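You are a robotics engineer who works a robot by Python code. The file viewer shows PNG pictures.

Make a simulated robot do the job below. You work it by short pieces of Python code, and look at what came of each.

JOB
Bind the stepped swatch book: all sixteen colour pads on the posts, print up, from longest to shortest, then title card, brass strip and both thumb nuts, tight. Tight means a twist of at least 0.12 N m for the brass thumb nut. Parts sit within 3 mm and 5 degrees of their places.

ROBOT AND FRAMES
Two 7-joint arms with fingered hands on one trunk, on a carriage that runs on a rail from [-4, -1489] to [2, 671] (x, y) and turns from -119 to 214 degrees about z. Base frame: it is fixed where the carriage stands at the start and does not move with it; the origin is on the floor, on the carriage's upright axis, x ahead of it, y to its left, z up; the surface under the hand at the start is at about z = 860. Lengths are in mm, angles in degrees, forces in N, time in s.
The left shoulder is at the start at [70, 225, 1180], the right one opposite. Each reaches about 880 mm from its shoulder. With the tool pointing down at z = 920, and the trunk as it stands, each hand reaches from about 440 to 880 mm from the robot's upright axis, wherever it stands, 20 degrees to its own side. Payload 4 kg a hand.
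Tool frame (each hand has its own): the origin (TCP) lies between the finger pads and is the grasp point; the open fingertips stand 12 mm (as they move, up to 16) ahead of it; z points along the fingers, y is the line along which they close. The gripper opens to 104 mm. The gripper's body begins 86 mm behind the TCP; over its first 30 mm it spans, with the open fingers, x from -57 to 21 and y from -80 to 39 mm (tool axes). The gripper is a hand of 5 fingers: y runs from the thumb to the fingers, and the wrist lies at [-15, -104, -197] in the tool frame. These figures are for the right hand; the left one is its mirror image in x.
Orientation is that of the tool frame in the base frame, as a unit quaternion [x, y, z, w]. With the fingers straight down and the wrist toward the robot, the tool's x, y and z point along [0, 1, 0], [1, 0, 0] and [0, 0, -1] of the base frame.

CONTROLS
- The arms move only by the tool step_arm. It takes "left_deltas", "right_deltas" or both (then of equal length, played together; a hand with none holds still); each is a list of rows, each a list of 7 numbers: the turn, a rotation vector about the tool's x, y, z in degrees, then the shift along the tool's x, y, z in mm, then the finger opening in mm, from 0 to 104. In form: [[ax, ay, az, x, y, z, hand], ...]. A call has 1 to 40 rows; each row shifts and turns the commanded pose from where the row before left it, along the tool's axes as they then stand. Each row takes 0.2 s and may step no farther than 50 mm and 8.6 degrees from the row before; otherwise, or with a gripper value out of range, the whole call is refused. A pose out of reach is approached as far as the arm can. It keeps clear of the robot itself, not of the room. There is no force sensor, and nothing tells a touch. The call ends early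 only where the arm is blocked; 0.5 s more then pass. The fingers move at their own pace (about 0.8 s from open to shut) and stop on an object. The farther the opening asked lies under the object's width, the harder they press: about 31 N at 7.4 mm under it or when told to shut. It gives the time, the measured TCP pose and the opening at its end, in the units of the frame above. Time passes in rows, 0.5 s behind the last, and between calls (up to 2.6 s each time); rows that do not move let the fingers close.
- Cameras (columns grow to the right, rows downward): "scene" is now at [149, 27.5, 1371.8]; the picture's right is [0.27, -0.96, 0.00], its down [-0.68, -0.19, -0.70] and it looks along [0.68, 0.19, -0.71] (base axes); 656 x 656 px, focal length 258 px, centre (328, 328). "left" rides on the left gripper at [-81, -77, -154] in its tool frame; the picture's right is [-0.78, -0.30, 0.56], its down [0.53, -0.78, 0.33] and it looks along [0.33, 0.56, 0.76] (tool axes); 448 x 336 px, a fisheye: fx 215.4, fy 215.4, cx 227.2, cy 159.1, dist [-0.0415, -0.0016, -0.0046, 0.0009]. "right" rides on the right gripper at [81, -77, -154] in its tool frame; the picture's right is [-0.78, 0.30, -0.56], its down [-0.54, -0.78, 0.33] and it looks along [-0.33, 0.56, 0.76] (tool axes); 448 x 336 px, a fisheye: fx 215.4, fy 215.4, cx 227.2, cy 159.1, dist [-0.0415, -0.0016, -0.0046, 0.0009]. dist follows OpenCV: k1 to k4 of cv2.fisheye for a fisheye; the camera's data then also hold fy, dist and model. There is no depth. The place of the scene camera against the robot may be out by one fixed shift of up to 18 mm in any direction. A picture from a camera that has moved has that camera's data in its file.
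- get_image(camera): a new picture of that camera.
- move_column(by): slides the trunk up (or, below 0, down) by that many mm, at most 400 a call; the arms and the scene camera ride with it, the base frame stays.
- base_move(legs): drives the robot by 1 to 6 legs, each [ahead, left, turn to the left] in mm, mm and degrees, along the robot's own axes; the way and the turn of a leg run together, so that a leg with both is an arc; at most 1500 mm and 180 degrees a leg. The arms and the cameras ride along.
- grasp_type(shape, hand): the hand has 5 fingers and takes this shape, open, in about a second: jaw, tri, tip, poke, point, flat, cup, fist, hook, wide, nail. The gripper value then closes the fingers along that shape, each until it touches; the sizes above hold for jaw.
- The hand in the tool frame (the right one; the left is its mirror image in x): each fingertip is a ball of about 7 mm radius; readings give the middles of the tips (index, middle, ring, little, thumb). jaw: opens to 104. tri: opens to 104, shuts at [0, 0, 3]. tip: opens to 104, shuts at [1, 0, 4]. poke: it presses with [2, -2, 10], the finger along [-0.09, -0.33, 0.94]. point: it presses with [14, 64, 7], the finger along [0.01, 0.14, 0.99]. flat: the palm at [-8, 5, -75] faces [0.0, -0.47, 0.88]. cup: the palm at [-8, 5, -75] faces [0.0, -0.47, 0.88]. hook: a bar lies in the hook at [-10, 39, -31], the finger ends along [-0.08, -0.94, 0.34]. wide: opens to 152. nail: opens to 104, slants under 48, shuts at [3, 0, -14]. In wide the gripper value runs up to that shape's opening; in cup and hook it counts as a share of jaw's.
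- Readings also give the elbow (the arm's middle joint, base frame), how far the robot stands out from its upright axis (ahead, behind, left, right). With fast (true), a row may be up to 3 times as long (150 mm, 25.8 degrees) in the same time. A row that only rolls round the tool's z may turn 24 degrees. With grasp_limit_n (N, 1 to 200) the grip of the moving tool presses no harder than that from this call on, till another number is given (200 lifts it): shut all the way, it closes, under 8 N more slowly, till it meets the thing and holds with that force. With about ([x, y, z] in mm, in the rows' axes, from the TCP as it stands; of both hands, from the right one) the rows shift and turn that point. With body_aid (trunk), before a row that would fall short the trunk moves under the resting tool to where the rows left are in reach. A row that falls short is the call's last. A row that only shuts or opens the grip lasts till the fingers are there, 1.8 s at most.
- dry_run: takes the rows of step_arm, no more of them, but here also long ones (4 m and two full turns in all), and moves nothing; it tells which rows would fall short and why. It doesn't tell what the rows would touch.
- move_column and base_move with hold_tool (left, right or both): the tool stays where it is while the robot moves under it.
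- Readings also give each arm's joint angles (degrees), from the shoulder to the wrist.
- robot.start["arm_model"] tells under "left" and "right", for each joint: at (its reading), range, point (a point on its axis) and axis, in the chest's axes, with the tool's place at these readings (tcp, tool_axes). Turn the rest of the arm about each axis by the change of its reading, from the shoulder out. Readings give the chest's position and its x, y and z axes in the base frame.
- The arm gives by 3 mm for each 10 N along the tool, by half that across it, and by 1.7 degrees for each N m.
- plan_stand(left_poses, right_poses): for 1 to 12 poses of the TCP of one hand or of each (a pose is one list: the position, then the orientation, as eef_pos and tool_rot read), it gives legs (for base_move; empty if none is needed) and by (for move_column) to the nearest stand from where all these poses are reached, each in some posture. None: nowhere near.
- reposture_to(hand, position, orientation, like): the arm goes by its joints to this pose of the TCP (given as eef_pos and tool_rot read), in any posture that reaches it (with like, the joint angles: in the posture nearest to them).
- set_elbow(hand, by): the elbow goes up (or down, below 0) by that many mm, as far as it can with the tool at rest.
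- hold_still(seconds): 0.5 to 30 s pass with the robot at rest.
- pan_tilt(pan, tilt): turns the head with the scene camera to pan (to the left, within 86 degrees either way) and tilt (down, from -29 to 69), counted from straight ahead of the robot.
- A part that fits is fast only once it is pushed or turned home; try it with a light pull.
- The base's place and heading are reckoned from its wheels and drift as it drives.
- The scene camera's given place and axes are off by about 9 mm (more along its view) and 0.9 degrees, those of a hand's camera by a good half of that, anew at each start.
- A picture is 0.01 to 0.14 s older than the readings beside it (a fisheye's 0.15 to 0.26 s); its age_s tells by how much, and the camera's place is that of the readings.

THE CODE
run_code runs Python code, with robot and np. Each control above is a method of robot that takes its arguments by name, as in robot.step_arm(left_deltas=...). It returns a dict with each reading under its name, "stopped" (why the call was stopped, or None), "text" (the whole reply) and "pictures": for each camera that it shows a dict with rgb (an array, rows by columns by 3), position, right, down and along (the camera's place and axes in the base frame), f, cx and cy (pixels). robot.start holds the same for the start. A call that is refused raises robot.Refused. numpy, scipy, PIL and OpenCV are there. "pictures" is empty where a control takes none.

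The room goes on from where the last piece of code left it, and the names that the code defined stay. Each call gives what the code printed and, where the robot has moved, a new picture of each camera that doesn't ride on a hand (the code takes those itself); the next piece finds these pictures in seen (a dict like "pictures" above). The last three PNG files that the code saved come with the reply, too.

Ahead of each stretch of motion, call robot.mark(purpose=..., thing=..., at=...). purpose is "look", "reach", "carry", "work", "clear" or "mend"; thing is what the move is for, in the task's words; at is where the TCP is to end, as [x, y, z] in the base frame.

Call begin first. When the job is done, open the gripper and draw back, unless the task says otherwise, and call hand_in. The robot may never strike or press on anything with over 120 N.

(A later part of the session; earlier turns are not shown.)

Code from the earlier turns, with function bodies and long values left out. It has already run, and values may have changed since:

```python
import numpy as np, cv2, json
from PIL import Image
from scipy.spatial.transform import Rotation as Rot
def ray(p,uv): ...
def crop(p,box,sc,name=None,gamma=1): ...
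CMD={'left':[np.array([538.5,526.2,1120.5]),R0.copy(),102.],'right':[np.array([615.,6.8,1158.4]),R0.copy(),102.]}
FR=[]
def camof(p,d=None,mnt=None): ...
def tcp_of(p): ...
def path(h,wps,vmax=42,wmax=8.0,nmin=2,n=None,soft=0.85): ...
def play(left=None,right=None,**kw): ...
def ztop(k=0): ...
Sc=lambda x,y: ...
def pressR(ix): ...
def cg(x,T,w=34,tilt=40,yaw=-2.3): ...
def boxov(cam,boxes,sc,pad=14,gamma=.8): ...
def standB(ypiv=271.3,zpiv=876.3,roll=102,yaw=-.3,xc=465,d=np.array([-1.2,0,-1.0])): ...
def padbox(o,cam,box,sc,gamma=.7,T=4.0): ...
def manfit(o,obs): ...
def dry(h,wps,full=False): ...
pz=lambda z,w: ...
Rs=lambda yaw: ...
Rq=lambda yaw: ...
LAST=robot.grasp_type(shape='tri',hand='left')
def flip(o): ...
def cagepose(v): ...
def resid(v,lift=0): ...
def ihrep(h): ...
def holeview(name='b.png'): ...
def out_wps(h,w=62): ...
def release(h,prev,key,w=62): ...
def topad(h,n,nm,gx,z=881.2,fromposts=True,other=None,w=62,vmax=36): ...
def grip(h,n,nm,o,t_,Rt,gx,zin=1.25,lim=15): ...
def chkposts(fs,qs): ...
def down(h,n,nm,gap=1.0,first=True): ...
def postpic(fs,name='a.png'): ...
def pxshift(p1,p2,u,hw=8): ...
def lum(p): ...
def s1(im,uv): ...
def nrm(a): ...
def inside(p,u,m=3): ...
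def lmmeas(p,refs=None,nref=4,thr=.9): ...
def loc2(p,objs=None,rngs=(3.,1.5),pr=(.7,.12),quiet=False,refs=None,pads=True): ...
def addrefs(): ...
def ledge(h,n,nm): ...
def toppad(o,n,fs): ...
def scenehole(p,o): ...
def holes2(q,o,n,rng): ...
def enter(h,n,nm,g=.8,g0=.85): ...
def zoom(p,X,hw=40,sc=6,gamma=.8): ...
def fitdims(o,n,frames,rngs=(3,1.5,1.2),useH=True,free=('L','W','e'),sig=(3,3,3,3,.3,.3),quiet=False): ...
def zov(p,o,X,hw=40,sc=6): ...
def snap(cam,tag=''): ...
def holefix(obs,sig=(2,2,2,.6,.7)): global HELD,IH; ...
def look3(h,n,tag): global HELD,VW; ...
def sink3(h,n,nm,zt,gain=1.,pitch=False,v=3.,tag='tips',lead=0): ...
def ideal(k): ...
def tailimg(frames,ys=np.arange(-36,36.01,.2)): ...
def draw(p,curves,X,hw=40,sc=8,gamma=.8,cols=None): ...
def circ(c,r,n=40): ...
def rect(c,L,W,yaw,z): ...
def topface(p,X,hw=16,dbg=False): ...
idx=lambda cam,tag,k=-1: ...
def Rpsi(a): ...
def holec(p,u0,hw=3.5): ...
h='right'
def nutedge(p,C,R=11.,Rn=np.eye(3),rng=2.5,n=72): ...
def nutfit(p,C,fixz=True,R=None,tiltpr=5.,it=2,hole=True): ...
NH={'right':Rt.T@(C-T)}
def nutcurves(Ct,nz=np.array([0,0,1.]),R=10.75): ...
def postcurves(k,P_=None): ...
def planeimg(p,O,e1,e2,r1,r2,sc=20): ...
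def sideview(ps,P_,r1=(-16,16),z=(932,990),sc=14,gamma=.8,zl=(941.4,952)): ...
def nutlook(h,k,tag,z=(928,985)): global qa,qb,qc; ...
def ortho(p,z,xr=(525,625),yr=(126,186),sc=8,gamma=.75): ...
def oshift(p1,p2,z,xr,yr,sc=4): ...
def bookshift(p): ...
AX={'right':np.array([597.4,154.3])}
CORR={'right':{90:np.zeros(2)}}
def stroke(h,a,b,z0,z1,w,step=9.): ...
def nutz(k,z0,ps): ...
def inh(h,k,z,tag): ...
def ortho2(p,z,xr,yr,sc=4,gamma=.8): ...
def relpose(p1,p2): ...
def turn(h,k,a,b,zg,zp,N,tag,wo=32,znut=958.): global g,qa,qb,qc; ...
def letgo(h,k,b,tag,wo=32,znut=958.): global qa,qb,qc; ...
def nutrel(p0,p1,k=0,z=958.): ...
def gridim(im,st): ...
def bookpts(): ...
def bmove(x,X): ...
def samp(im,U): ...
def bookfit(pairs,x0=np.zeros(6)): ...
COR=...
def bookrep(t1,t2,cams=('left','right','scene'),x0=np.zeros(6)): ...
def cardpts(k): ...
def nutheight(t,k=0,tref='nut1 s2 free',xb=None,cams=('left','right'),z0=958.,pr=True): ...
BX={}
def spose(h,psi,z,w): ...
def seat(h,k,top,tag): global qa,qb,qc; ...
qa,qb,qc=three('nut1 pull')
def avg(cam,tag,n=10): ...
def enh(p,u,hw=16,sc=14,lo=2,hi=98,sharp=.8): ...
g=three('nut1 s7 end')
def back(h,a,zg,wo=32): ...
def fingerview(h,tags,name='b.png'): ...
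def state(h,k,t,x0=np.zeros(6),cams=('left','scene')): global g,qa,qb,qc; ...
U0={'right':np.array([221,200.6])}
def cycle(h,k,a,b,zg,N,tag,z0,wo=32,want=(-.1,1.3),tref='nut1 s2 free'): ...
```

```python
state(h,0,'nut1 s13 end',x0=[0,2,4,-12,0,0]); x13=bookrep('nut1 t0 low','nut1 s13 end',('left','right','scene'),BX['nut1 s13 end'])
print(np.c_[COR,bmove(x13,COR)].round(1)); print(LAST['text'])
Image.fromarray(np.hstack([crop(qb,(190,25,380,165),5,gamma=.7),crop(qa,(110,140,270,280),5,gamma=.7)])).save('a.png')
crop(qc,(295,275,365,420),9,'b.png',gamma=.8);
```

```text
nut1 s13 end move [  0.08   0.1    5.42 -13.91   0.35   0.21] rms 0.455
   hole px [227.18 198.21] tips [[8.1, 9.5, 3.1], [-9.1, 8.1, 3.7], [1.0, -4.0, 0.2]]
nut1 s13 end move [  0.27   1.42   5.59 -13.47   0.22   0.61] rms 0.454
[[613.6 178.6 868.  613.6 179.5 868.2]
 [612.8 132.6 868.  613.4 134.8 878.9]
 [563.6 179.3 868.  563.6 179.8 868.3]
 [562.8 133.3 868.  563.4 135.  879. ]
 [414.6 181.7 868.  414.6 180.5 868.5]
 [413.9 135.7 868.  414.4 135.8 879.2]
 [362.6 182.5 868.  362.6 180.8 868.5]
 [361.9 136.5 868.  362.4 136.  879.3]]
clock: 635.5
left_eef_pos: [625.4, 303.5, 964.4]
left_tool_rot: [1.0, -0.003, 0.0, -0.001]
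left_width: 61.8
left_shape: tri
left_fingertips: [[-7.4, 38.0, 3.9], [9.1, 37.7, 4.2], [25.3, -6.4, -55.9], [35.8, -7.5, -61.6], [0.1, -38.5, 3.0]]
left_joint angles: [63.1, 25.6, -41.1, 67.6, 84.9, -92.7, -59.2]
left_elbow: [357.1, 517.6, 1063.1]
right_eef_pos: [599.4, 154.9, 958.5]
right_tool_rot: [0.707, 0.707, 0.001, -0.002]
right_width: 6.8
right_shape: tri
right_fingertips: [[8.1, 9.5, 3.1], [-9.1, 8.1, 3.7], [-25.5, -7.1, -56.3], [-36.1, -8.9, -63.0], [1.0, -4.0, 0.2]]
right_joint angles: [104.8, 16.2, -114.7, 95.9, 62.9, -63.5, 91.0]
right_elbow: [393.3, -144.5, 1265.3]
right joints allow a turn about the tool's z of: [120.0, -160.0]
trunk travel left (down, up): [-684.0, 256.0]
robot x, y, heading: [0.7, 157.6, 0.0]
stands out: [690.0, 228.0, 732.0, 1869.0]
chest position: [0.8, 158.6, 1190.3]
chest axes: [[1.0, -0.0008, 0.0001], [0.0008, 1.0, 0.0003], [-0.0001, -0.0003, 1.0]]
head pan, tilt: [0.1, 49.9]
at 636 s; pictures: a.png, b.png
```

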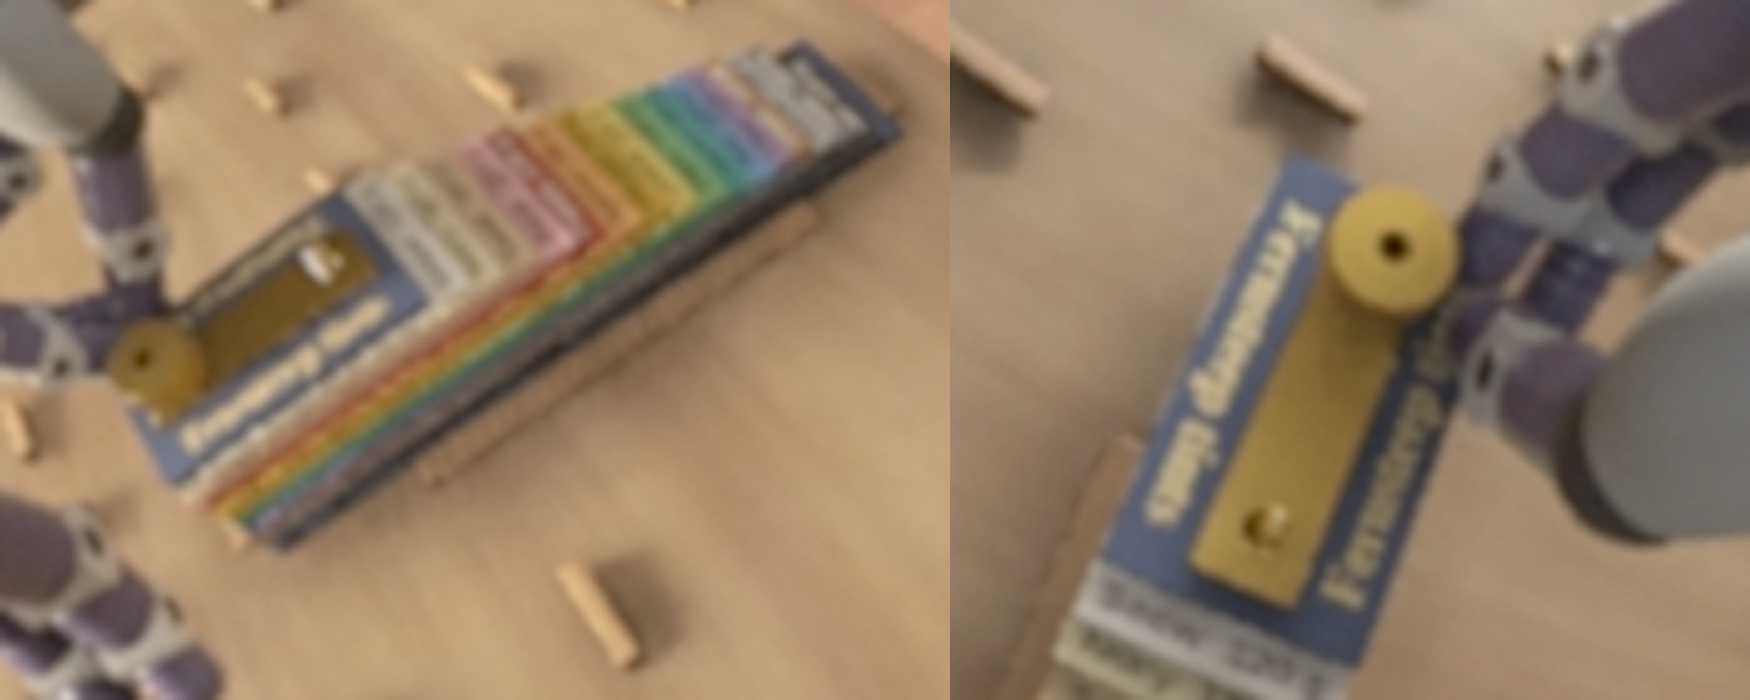

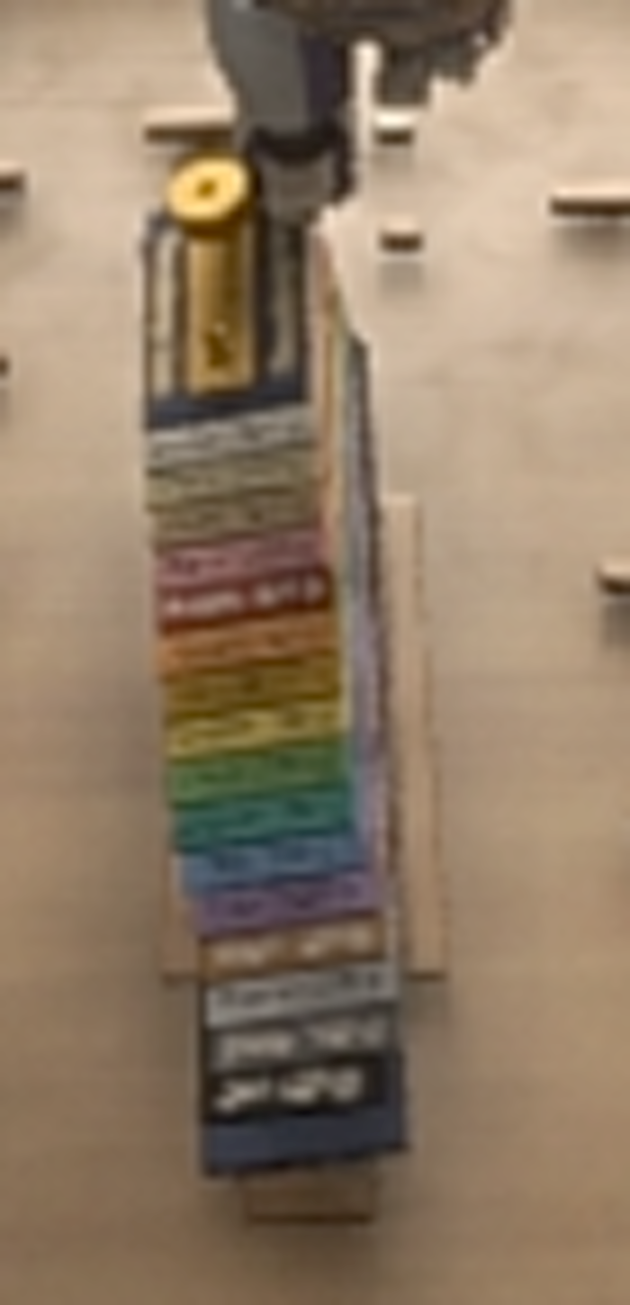

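```python
p0,Rc,w0=CMD[h]
robot.mark(purpose="mend",thing="swatch book",at=[595,132,954])
P=path(h,[(p0+[0,-4,2.0],Rc,w0),(p0+[0,-12,1.8],Rc,w0),(p0+[0,-22,1.2],Rc,w0)],n=11,soft=.5)
play(right=P+[P[-1]]*2,tol=8)
state(h,0,'settled',cams=('left','right','scene')); x=BX['settled']; print(np.c_[COR,bmove(x,COR)].round(1))
Image.fromarray(np.hstack([crop(qb,(190,25,380,165),5,gamma=.7),crop(qa,(110,140,270,280),5,gamma=.7)])).save('a.png')
Image.fromarray(np.hstack([ortho2(FR[idx('scene',t)],872,(345,700),(110,200),4) for t in ['nut1 t0 low','nut1 s12 free','settled']])).save('b.png')
```

```text
right cmd [595.2  132.2  953.45] err [1.4  0.8  3.15] rot [0.24 0.08 0.16] w 5.6 t 638.4 n 13
settled move [ 0.18  0.74 -0.16 -0.38 -0.07  0.43] rms 0.28
   hole px [226.03 197.51] tips [[9.4, 9.0, 4.3], [-8.8, 9.8, 4.2], [0.4, -9.6, 2.5]]
[[613.6 178.6 868.  613.6 179.4 867.7]
 [612.8 132.6 868.  613.2 133.4 868. ]
 [563.6 179.3 868.  563.6 179.8 867.6]
 [562.8 133.3 868.  563.2 133.8 867.9]
 [414.6 181.7 868.  414.6 181.  867.4]
 [413.9 135.7 868.  414.2 135.  867.7]
 [362.6 182.5 868.  362.6 181.4 867.4]
 [361.9 136.5 868.  362.2 135.4 867.7]]
at 638 s; pictures: scene, a.png, b.png
```

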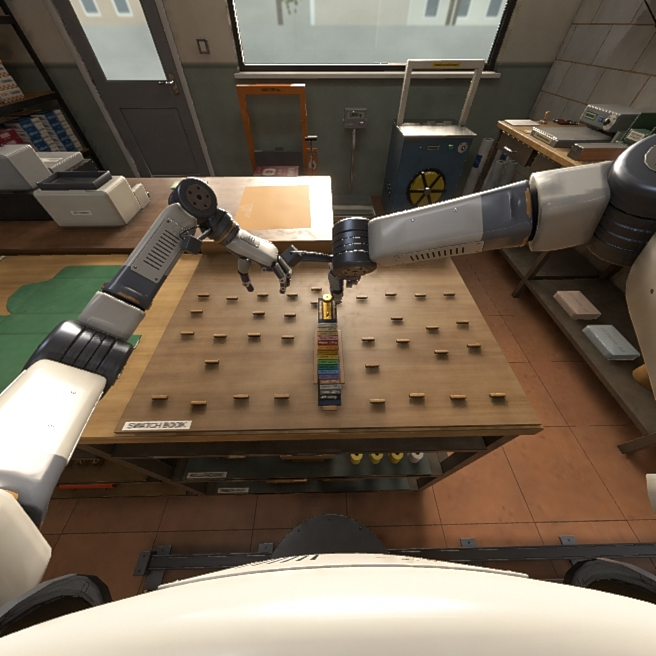

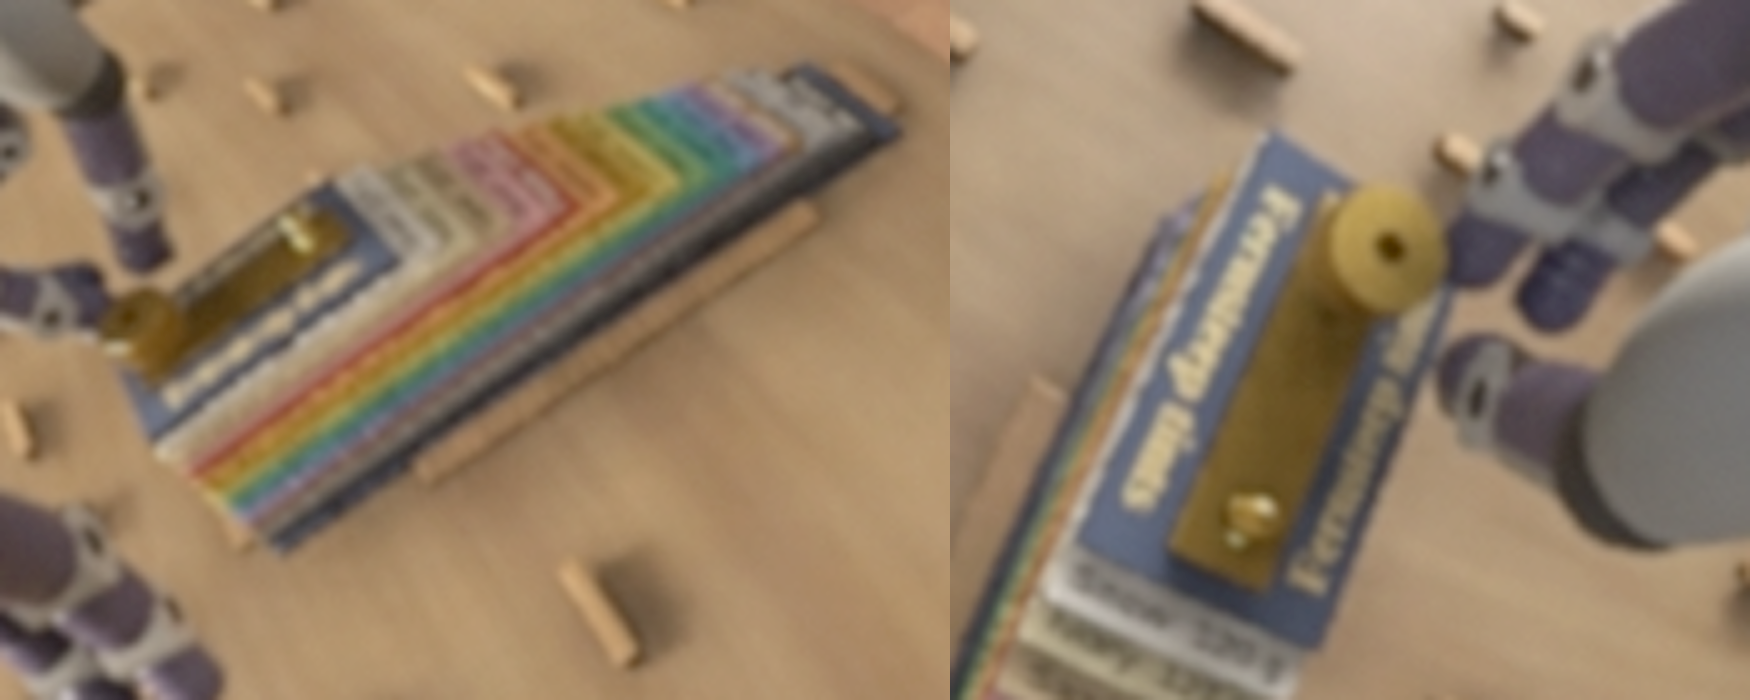

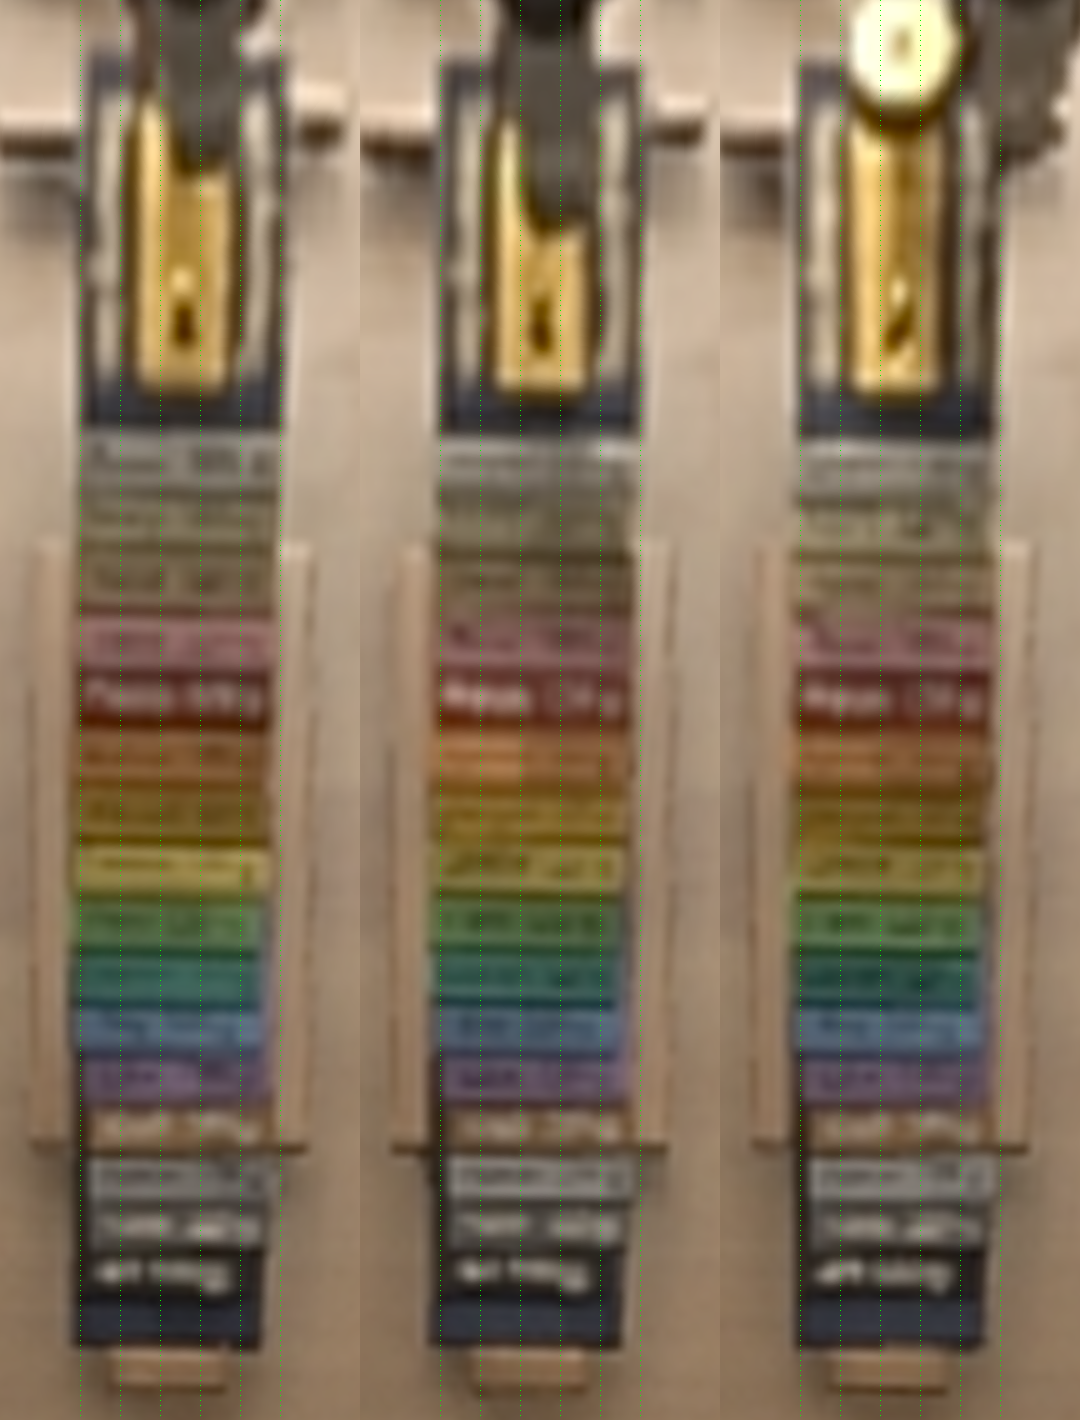

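```python
print(nutheight('settled',z0=955.8))
p0,Rc,w0=CMD[h]; NH['right']=np.array([-.8,1.2,-1.18])
robot.mark(purpose="reach",thing="thumb nut",at=[596,155,952.5])
play(right=[[p0,Rc,38.]],tol=8,quiet=True)
A_=spose(h,8,953,38); B_=spose(h,40,952.6,32)
P=path(h,[tuple(A_),tuple(B_)],vmax=12,wmax=9); play(right=P+[P[-1]]*2,tol=7)
TOP=bmove(BX['settled'],np.array([[598.2,155.8,955.9]]))[0]; print(TOP)
e=seat(h,0,TOP,'nut1 s14 open')
```

```text
settled [('left', np.float64(956.37), array([ 0., -0.]), array([0.4, 0.2])), ('right', np.float64(957.11), array([-0.3, -0.6]), array([-0.2,  0.1]))]
[('left', np.float64(956.37), array([ 0., -0.]), array([0.4, 0.2])), ('right', np.float64(957.11), array([-0.3, -0.6]), array([-0.2,  0.1]))]
right cmd [594.94 154.59 952.6 ] err [0.66 3.01 3.8 ] rot [ 0.    0.   -0.05] w 30.4 t 642.3 n 11
[598.26 157.12 955.74]
right nut1 s14 open d [ 0.99 -0.5   0.23  0.03 -0.09 -0.18] sd [0.55 0.59 0.76 0.14 0.17 0.11] n 12 lm 3 rms 0.53
left nut1 s14 open d [-0.03  0.02  1.06  0.11  0.   -0.04] sd [0.14 0.17 0.15 0.09 0.07 0.03] n 28 lm 11 rms 0.8
scene nut1 s14 open d [ 0.34 -0.29  0.38  0.04  0.08 -0.03] sd [0.44 0.61 0.41 0.04 0.05 0.03] n 34 lm 14 rms 0.53
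tcp [596.48 155.67 957.58] true-cmd [1.54 1.08 4.98] hole px [220.63 201.34] nut top [598.27 155.65 955.74] in hand [-1.15  1.36  1.85]
at 642 s; pictures: scene, a.png
```

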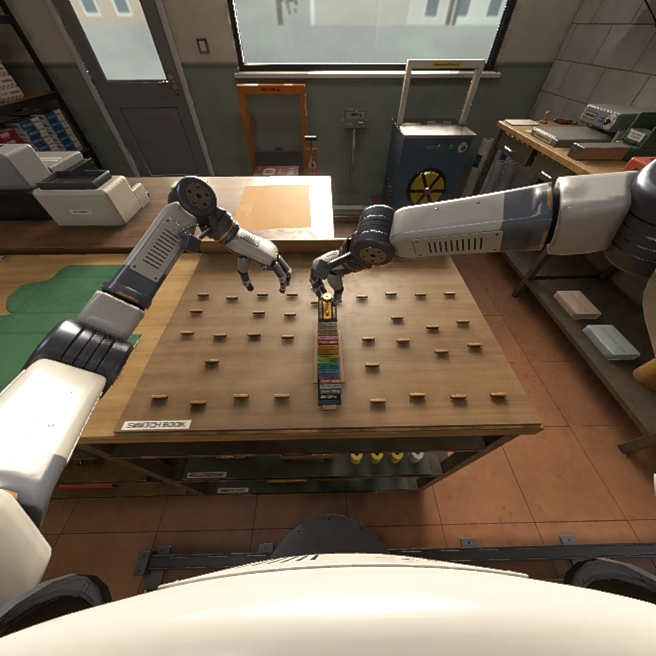

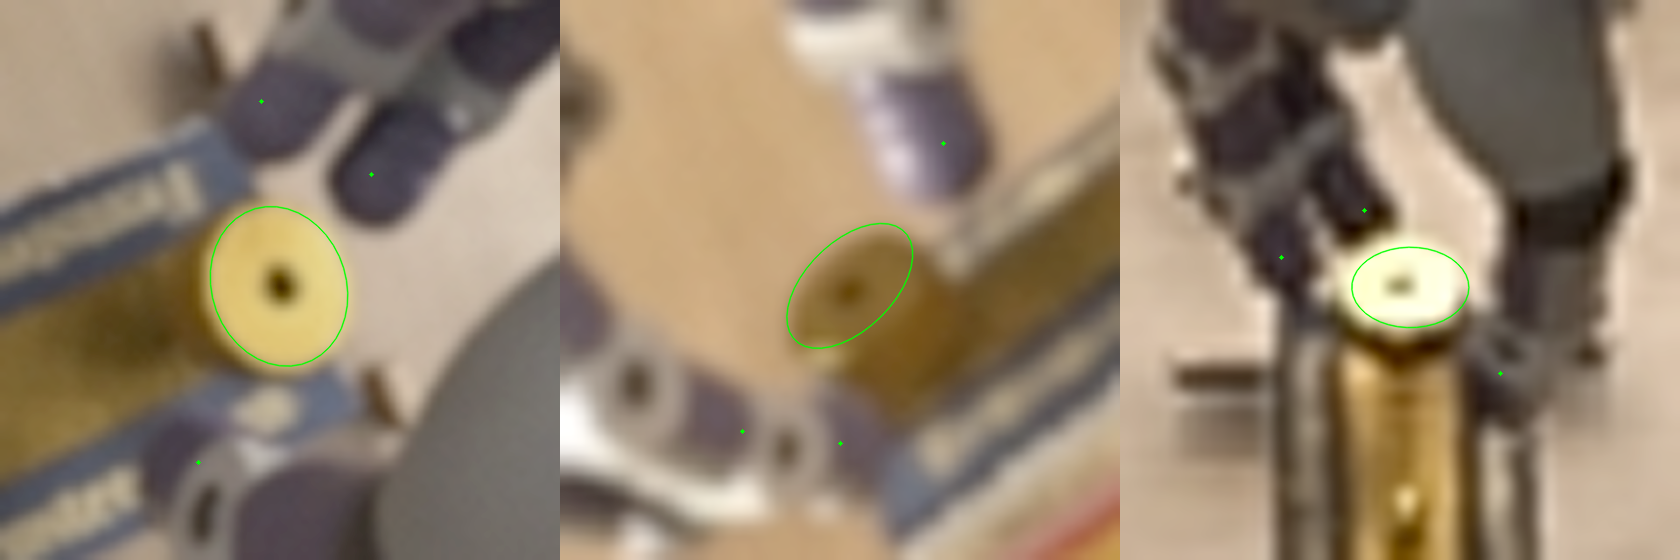

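```python
robot.mark(purpose="work",thing="thumb nut",at=[596,155,951])
AX['right']=AX['right']+(Rpsi(40)@[.6,-.4,0])[:2]
play(right=[spose(h,40,951.0,32)]*2,tol=7); p=snap(h,'x'); print(holec(p,[221.5,200.8],4))
play(right=[spose(h,40,951.0,5.)]*2,grasp_limit_n=20,tol=7); state(h,0,'nut1 s14 grip')
P=stroke(h,40,25,951.0,951.0,5.,5); play(right=P+[P[-1]]*2,tol=7); state(h,0,'nut1 s14 25')
fingerview(h,['nut1 s14 grip','nut1 s14 25'])
```

```text
right cmd [594.25 154.79 951.  ] err [2.65 0.41 3.1 ] rot [ 0.    0.   -0.16] w 30.4 t 642.8 n 2
[222.39 200.63]
right cmd [594.25 154.79 951.  ] err [1.05 2.51 2.  ] rot [ 0.    0.   -0.16] w 14.6 t 644.9 n 2
nut1 s14 grip move [ 0.15  1.29  0.28 -0.6  -0.17  0.51] rms 0.336
   hole px [223.89 199.56] tips [[8.8, 15.2, 4.8], [-8.9, 13.4, 3.4], [0.0, -13.4, 1.9]]
right cmd [594.19 155.   951.  ] err [1.21 1.8  4.  ] rot [ 0.25 -0.03  0.48] w 14.1 t 646.4 n 7
nut1 s14 25 move [ 0.45  0.5   0.32 -0.5  -0.15  0.1 ] rms 0.335
   hole px [224.48 200.38] tips [[10.4, 13.9, 3.1], [-8.6, 15.4, 3.0], [-2.9, -13.2, 2.5]]
at 646 s; pictures: scene, b.png
```

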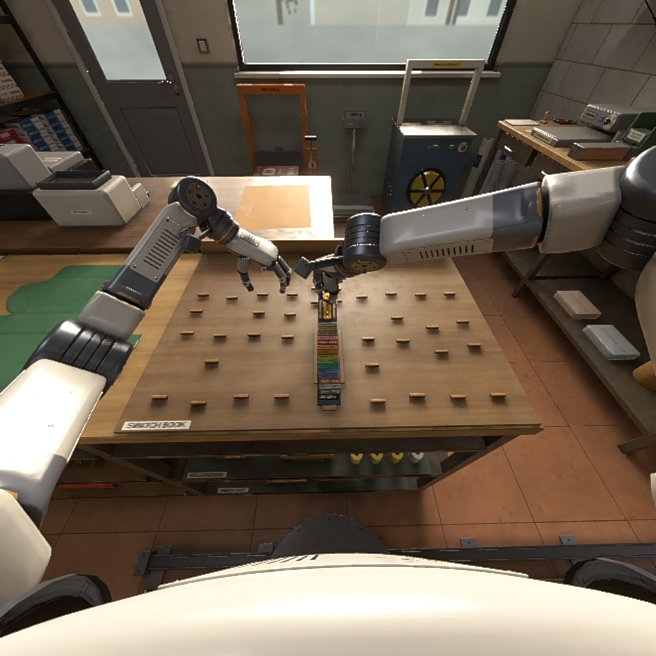

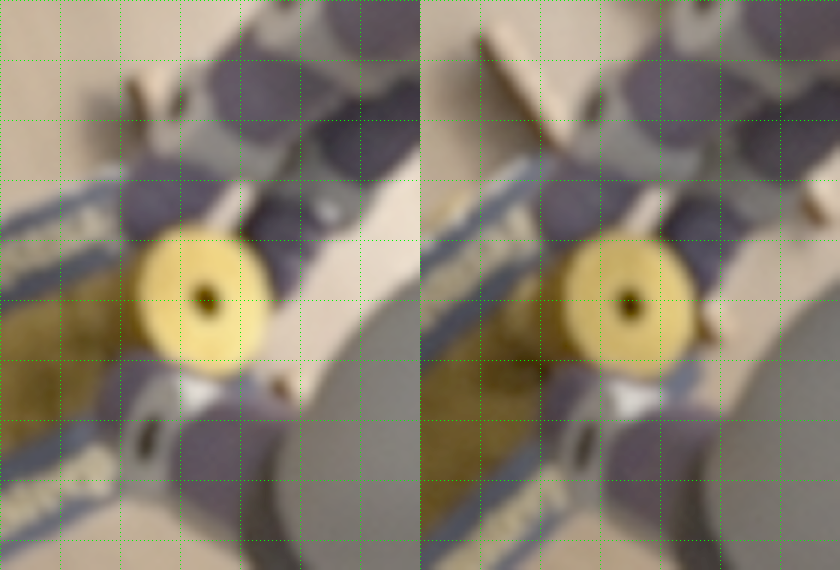

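```python
gg=g
letgo('right',0,25,'nut1 s14',znut=956); t='nut1 s14 free'; BX[t]=bookrep('nut1 t0 low',t,('left','scene'))
print(LAST['right_tool_rot'],np.degrees(Rot.from_matrix(Rot.from_quat(LAST['right_tool_rot']).as_matrix()@CMD[h][1].T).as_rotvec()),LAST['right_eef_pos'],LAST['right_fingertips'])
nutheight(t,cams=('left',),z0=956)
```

```text
free: spring back (array([-0.7 ,  0.26,  1.9 , -0.07, -0.71, -0.12]), np.float64(0.030117567229100403), 45, np.float64(0.12050299700496225))
   left px [214.97  87.75] closest to post axis [1.03 0.23] z 955.21
   right px [223.41 201.56] closest to post axis [0.21 0.52] z 955.72
  tri (array([599.07, 156.07, 955.09]), [array([ 0.2, -0. ]), array([ 0.2, -0.1])])
  book [('card', array([-0.4,  0.7])), ('mid', array([-0.4, -0.2])), ('tail', array([0.2, 0.4]))]
nut1 s14 free move [ 0.46  0.18 -0.5  -0.31 -0.04 -0.01] rms 0.308
[0.536, 0.844, 0.001, 0.0] [ 0.1  -0.06  0.16] [597.5, 156.6, 954.5] [[8.9, 23.2, 4.3], [-8.9, 23.2, 3.7], [-25.3, -7.0, -55.0], [-37.4, -8.2, -62.2], [-1.0, -24.0, 3.2]]
nut1 s14 free [('left', np.float64(955.8), array([ 0.1, -0.1]), array([ 0.4, -0.4]))]
at 649 s; pictures: scene, a.png
```

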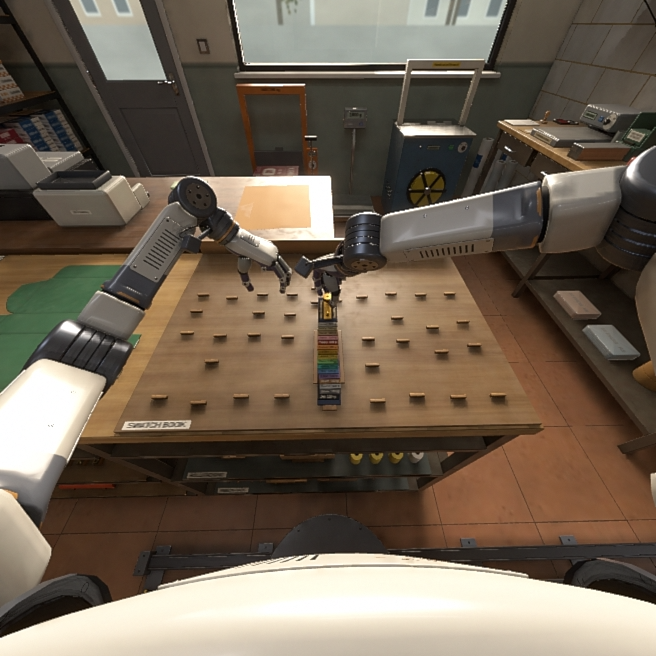

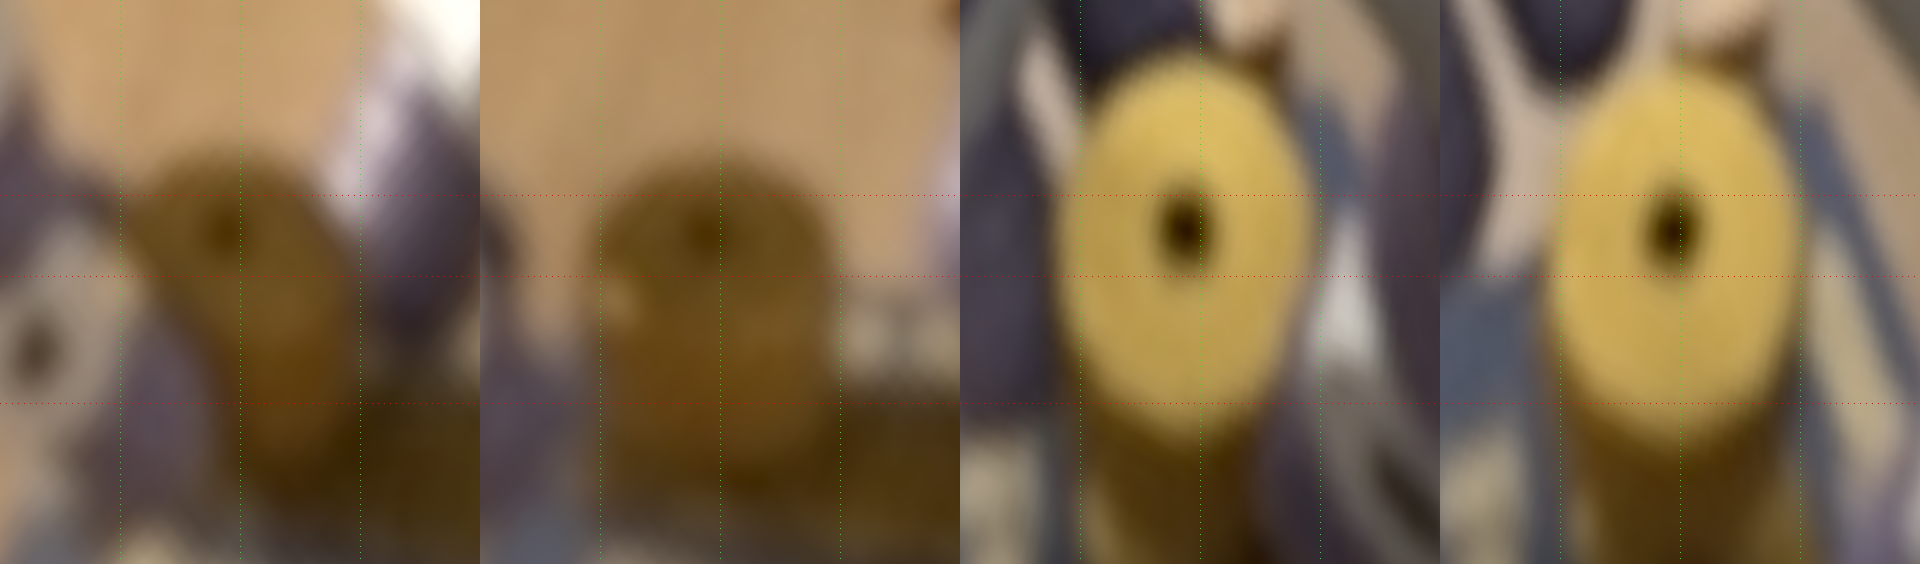

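```python
p0,Rc,w0=CMD[h]; NH['right']=np.array([-.8,1.2,-1.18]); AX['right']=AX['right']+(Rpsi(25)@[-1.1,0,0])[:2]
play(right=[spose(h,25,951.0,32)]*2,tol=7); p=snap(h,'nut1 s15 open'); print(holec(p,[222.5,201],4))
play(right=[spose(h,25,951.0,5.)]*2,grasp_limit_n=24,tol=7); state(h,0,'nut1 s15 grip')
P=stroke(h,25,8,951.0,951.0,5.,5); play(right=P+[P[-1]]*2,tol=7); state(h,0,'nut1 s15 8')
fingerview(h,['nut1 s15 grip','nut1 s15 8'])
```

```text
right cmd [594.66 154.   951.  ] err [2.74 1.4  4.2 ] rot [ 0.1  -0.06  0.16] w 33.5 t 649.0 n 2
[222.6  201.22]
right cmd [594.66 154.   951.  ] err [3.14 1.1  3.9 ] rot [ 0.25 -0.03  0.07] w 12.0 t 650.5 n 2
nut1 s15 grip move [ 0.35  0.21 -0.63 -0.13  0.06 -0.02] rms 0.314
   hole px [222.98 200.24] tips [[9.0, 13.9, 4.7], [-8.7, 12.0, 5.0], [1.0, -14.2, 1.8]]
right cmd [594.71 154.22 951.  ] err [3.09 0.88 4.6 ] rot [0.08 0.09 0.28] w 11.2 t 652.1 n 7
nut1 s15 8 move [ 0.09 -0.28 -0.47 -0.03 -0.02 -0.13] rms 0.253
   hole px [222.49 201.94] tips [[9.4, 13.1, 4.3], [-6.4, 13.3, 2.9], [-2.7, -13.6, 1.7]]
at 652 s; pictures: scene, b.png
```

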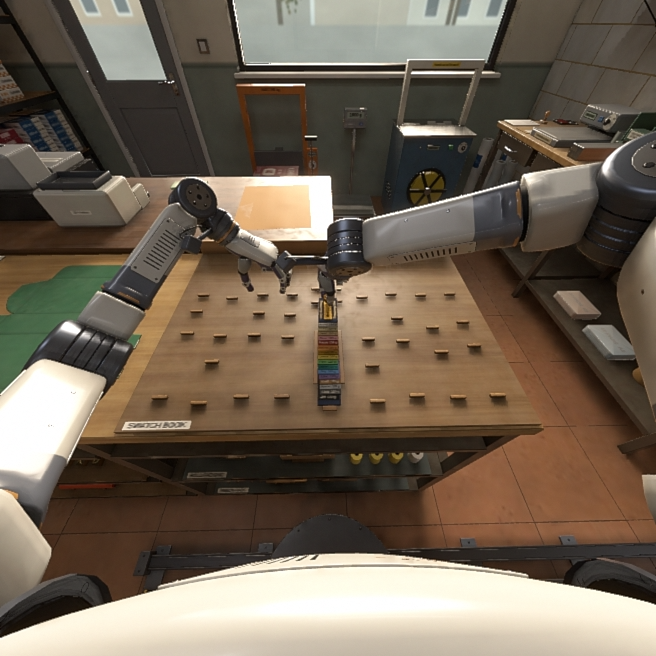

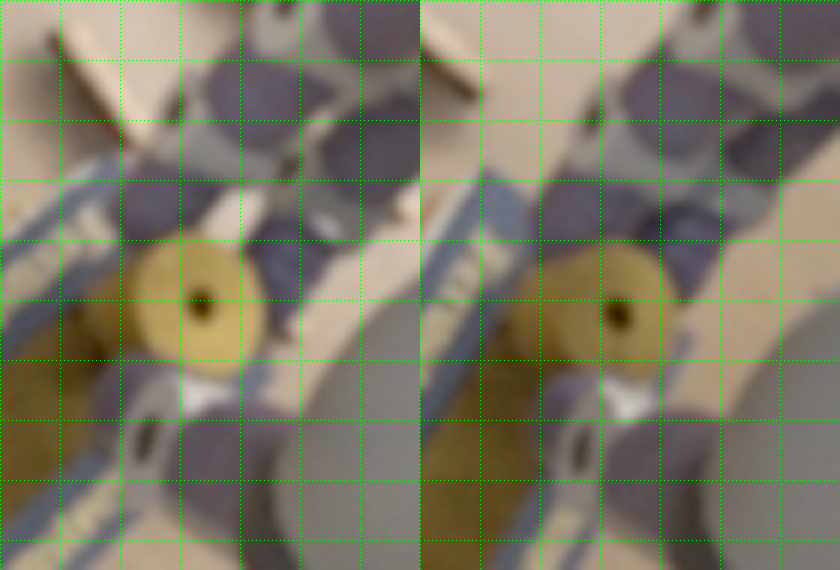

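```python
P=stroke(h,8,-3,951.0,951.0,5.,5); play(right=P+[P[-1]]*2,tol=8); state(h,0,'nut1 s15 -3')
fingerview(h,['nut1 s15 grip','nut1 s15 8','nut1 s15 -3'])
```

```text
right cmd [594.82 154.37 951.  ] err [1.68 0.03 5.6 ] rot [-0.17 -0.16  0.57] w 10.4 t 653.8 n 6
nut1 s15 -3 move [ 0.2   0.21  1.98 -2.94 -0.35  0.1 ] rms 0.308
   hole px [217.37 199.6 ] tips [[10.0, 14.6, 4.0], [-10.0, 4.4, 0.8], [1.0, -13.0, 2.4]]
at 654 s; pictures: scene, b.png
```

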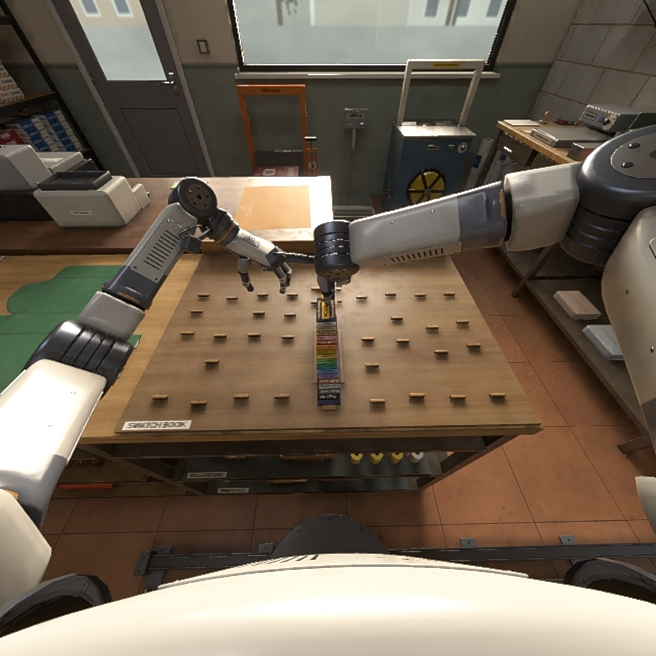

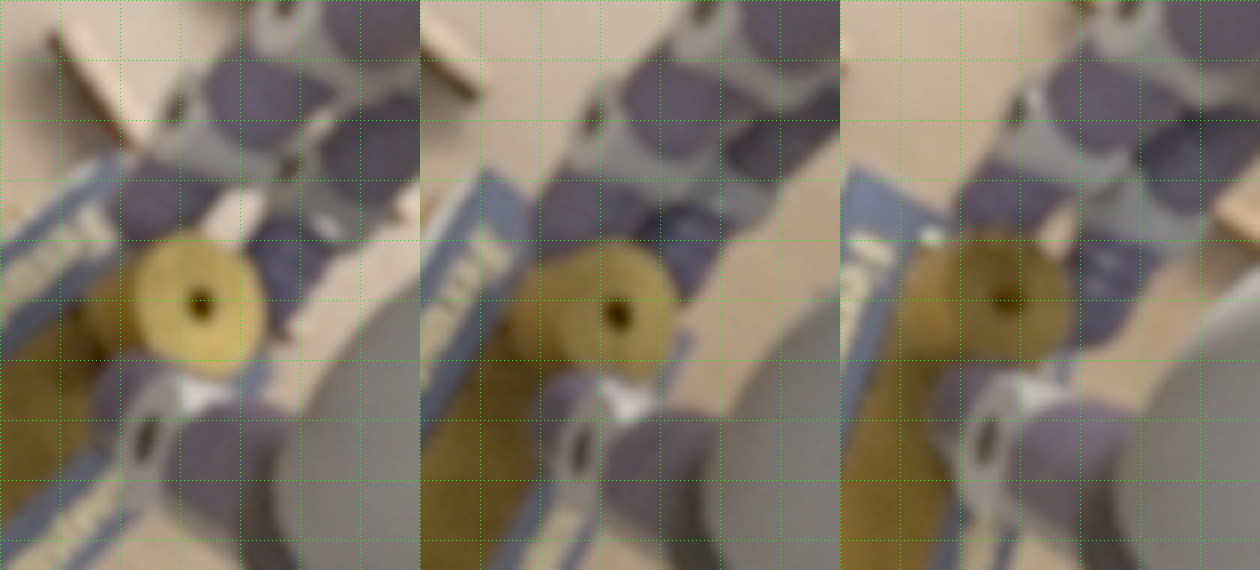

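```python
p0,Rc,w0=CMD[h]
letgo('right',0,-3,'nut1 s15',wo=34,znut=956); t='nut1 s15 free'; BX[t]=bookrep('nut1 t0 low',t); nutheight(t,z0=956)
print(np.degrees(Rot.from_matrix(Rot.from_quat(LAST['right_tool_rot']).as_matrix()@CMD[h][1].T).as_rotvec()),LAST['right_eef_pos'],CMD[h][0])
```

```text
free: spring back (array([-0.02,  0.49, -0.83,  0.07,  0.29, -0.12]), np.float64(0.03634787522380147), 39, np.float64(0.07808324471330508))
   left px [215.19  87.96] closest to post axis [1.07 0.24] z 954.79
   right px [220.66 200.09] closest to post axis [0.47 0.41] z 955.48
  tri (array([599.28, 155.6 , 954.41]), [array([ 0.1, -0. ]), array([ 0.1, -0.1])])
  book [('card', array([-0.6,  1.3])), ('mid', array([ 0.5, -0.1])), ('tail', array([-0. ,  0.2]))]
nut1 s15 free move [ 0.45  0.43 -0.2  -0.6  -0.16  0.14] rms 0.224
nut1 s15 free [('left', np.float64(955.84), array([ 0.2, -0.2]), array([ 0.2, -0.1])), ('right', np.float64(956.58), array([-0.1, -0.4]), array([ 0.1, -0.2]))]
[-0.32  0.01  0.32] [595.4, 154.4, 955.0] [594.82 154.37 951.  ]
at 656 s; pictures: scene, a.png
```

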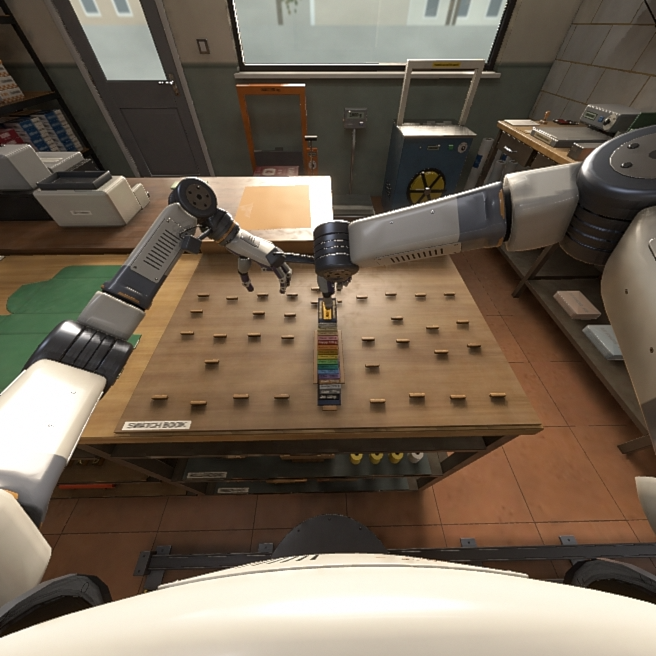

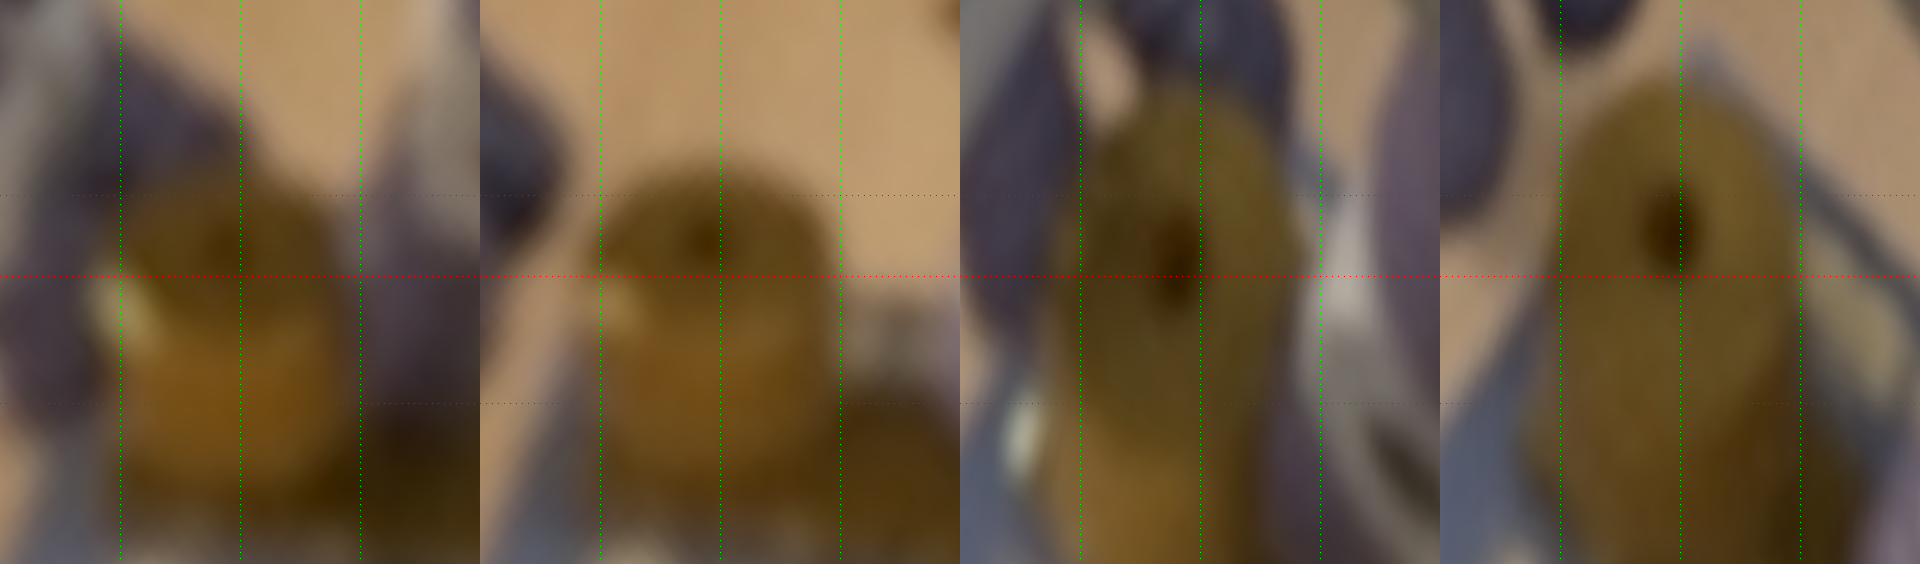

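```python
def pxhand(h,u,z=-1.18):
    p=FR[-1] if FR[-1]['cam']==h else [q for q in FR if q['cam']==h][-1]; p.setdefault('d',np.zeros(6)); T,Rt=tcp_of(p); q=camof(p); d=Rt.T@ray(q,np.array(u,float)); o=Rt.T@(q['position']-T); return (o+d*(z-o[2])/d[2])[:2]
NH['right']=np.array([-3.8,.4,-1.18]); AX['right']=AX['right']+[0,.6]
P=path(h,[tuple(spose(h,38,951.0,32))],wmax=10); play(right=P+[P[-1]]*2,tol=8)
p=snap(h,'nut1 s16 open'); u=holec(p,holec(p,[224,203],4.5)); print(u,pxhand(h,u))
fingerview(h,['nut1 s16 open'])
```

```text
right cmd [593.49 157.28 951.  ] err [2.11 1.22 5.7 ] rot [ 0.26 -0.25  0.05] w 30.4 t 657.6 n 9
[224.28 203.54] [-3.57 -0.11]
at 658 s; pictures: scene, b.png
```

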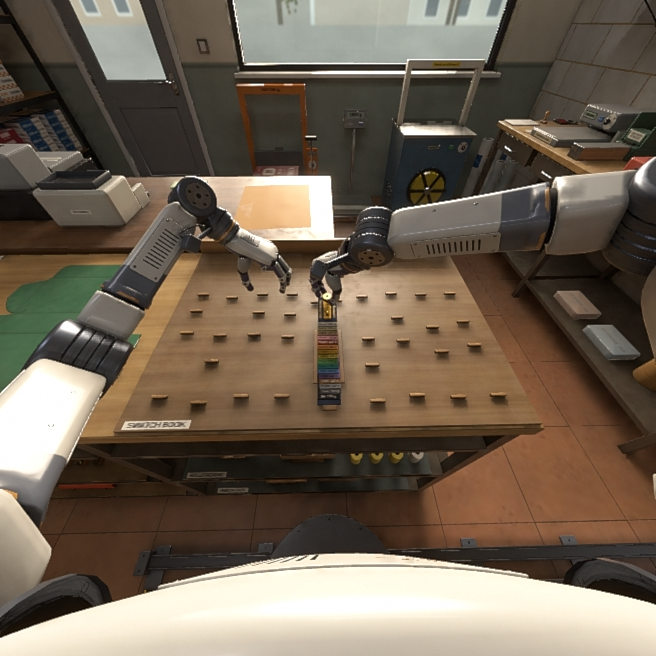

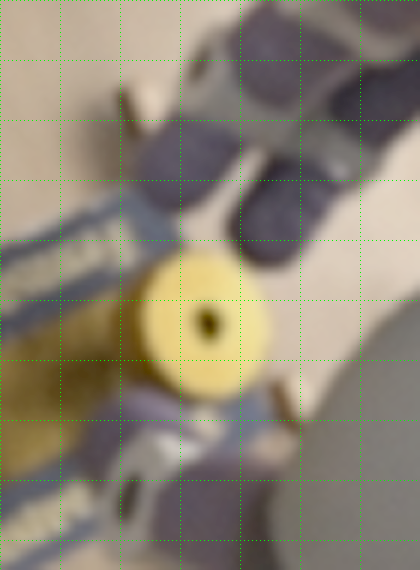

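```python
AX['right']=AX['right']+(Rpsi(38)@[-.6,0.2,0])[:2]
play(right=[spose(h,38,949.0,32)]*2,tol=8); p=snap(h,'nut1 s16 open'); u=holec(p,holec(p,[224,203],4.5)); print(u,pxhand(h,u))
play(right=[spose(h,38,949.0,5.)]*2,grasp_limit_n=30,tol=8); U0['right']=np.array([224.5,202.]); state(h,0,'nut1 s16 grip')
P=stroke(h,38,22,949.0,949.0,5.,5); play(right=P+[P[-1]]*2,tol=8); state(h,0,'nut1 s16 22')
fingerview(h,['nut1 s16 open','nut1 s16 grip','nut1 s16 22'])
```

```text
right cmd [594.01 156.93 949.  ] err [ 2.89 -0.03  3.9 ] rot [ 0.16 -0.2  -0.21] w 31.3 t 658.2 n 2
[224.86 201.65] [-3.51  1.7 ]
right cmd [594.01 156.93 949.  ] err [0.99 0.67 4.8 ] rot [ 0.16 -0.2   0.05] w 8.5 t 659.7 n 2
nut1 s16 grip move [-0.26  0.68 -0.54  0.05  0.21  0.12] rms 0.323
   hole px [225.94 202.44] tips [[11.5, 8.2, 4.1], [-8.4, 14.5, 4.9], [-0.5, -13.7, 2.1]]
right cmd [594.8  157.37 949.  ] err [0.4  3.43 5.3 ] rot [ 0.19 -0.13  0.59] w 9.5 t 661.8 n 7
nut1 s16 22 move [ 0.33 -0.18  0.08  1.1   0.04 -0.28] rms 0.382
   hole px [229.86 204.92] tips [[8.3, 6.3, 2.7], [-9.1, 15.9, 5.8], [-2.1, -13.8, 1.7]]
at 662 s; pictures: scene, b.png
```

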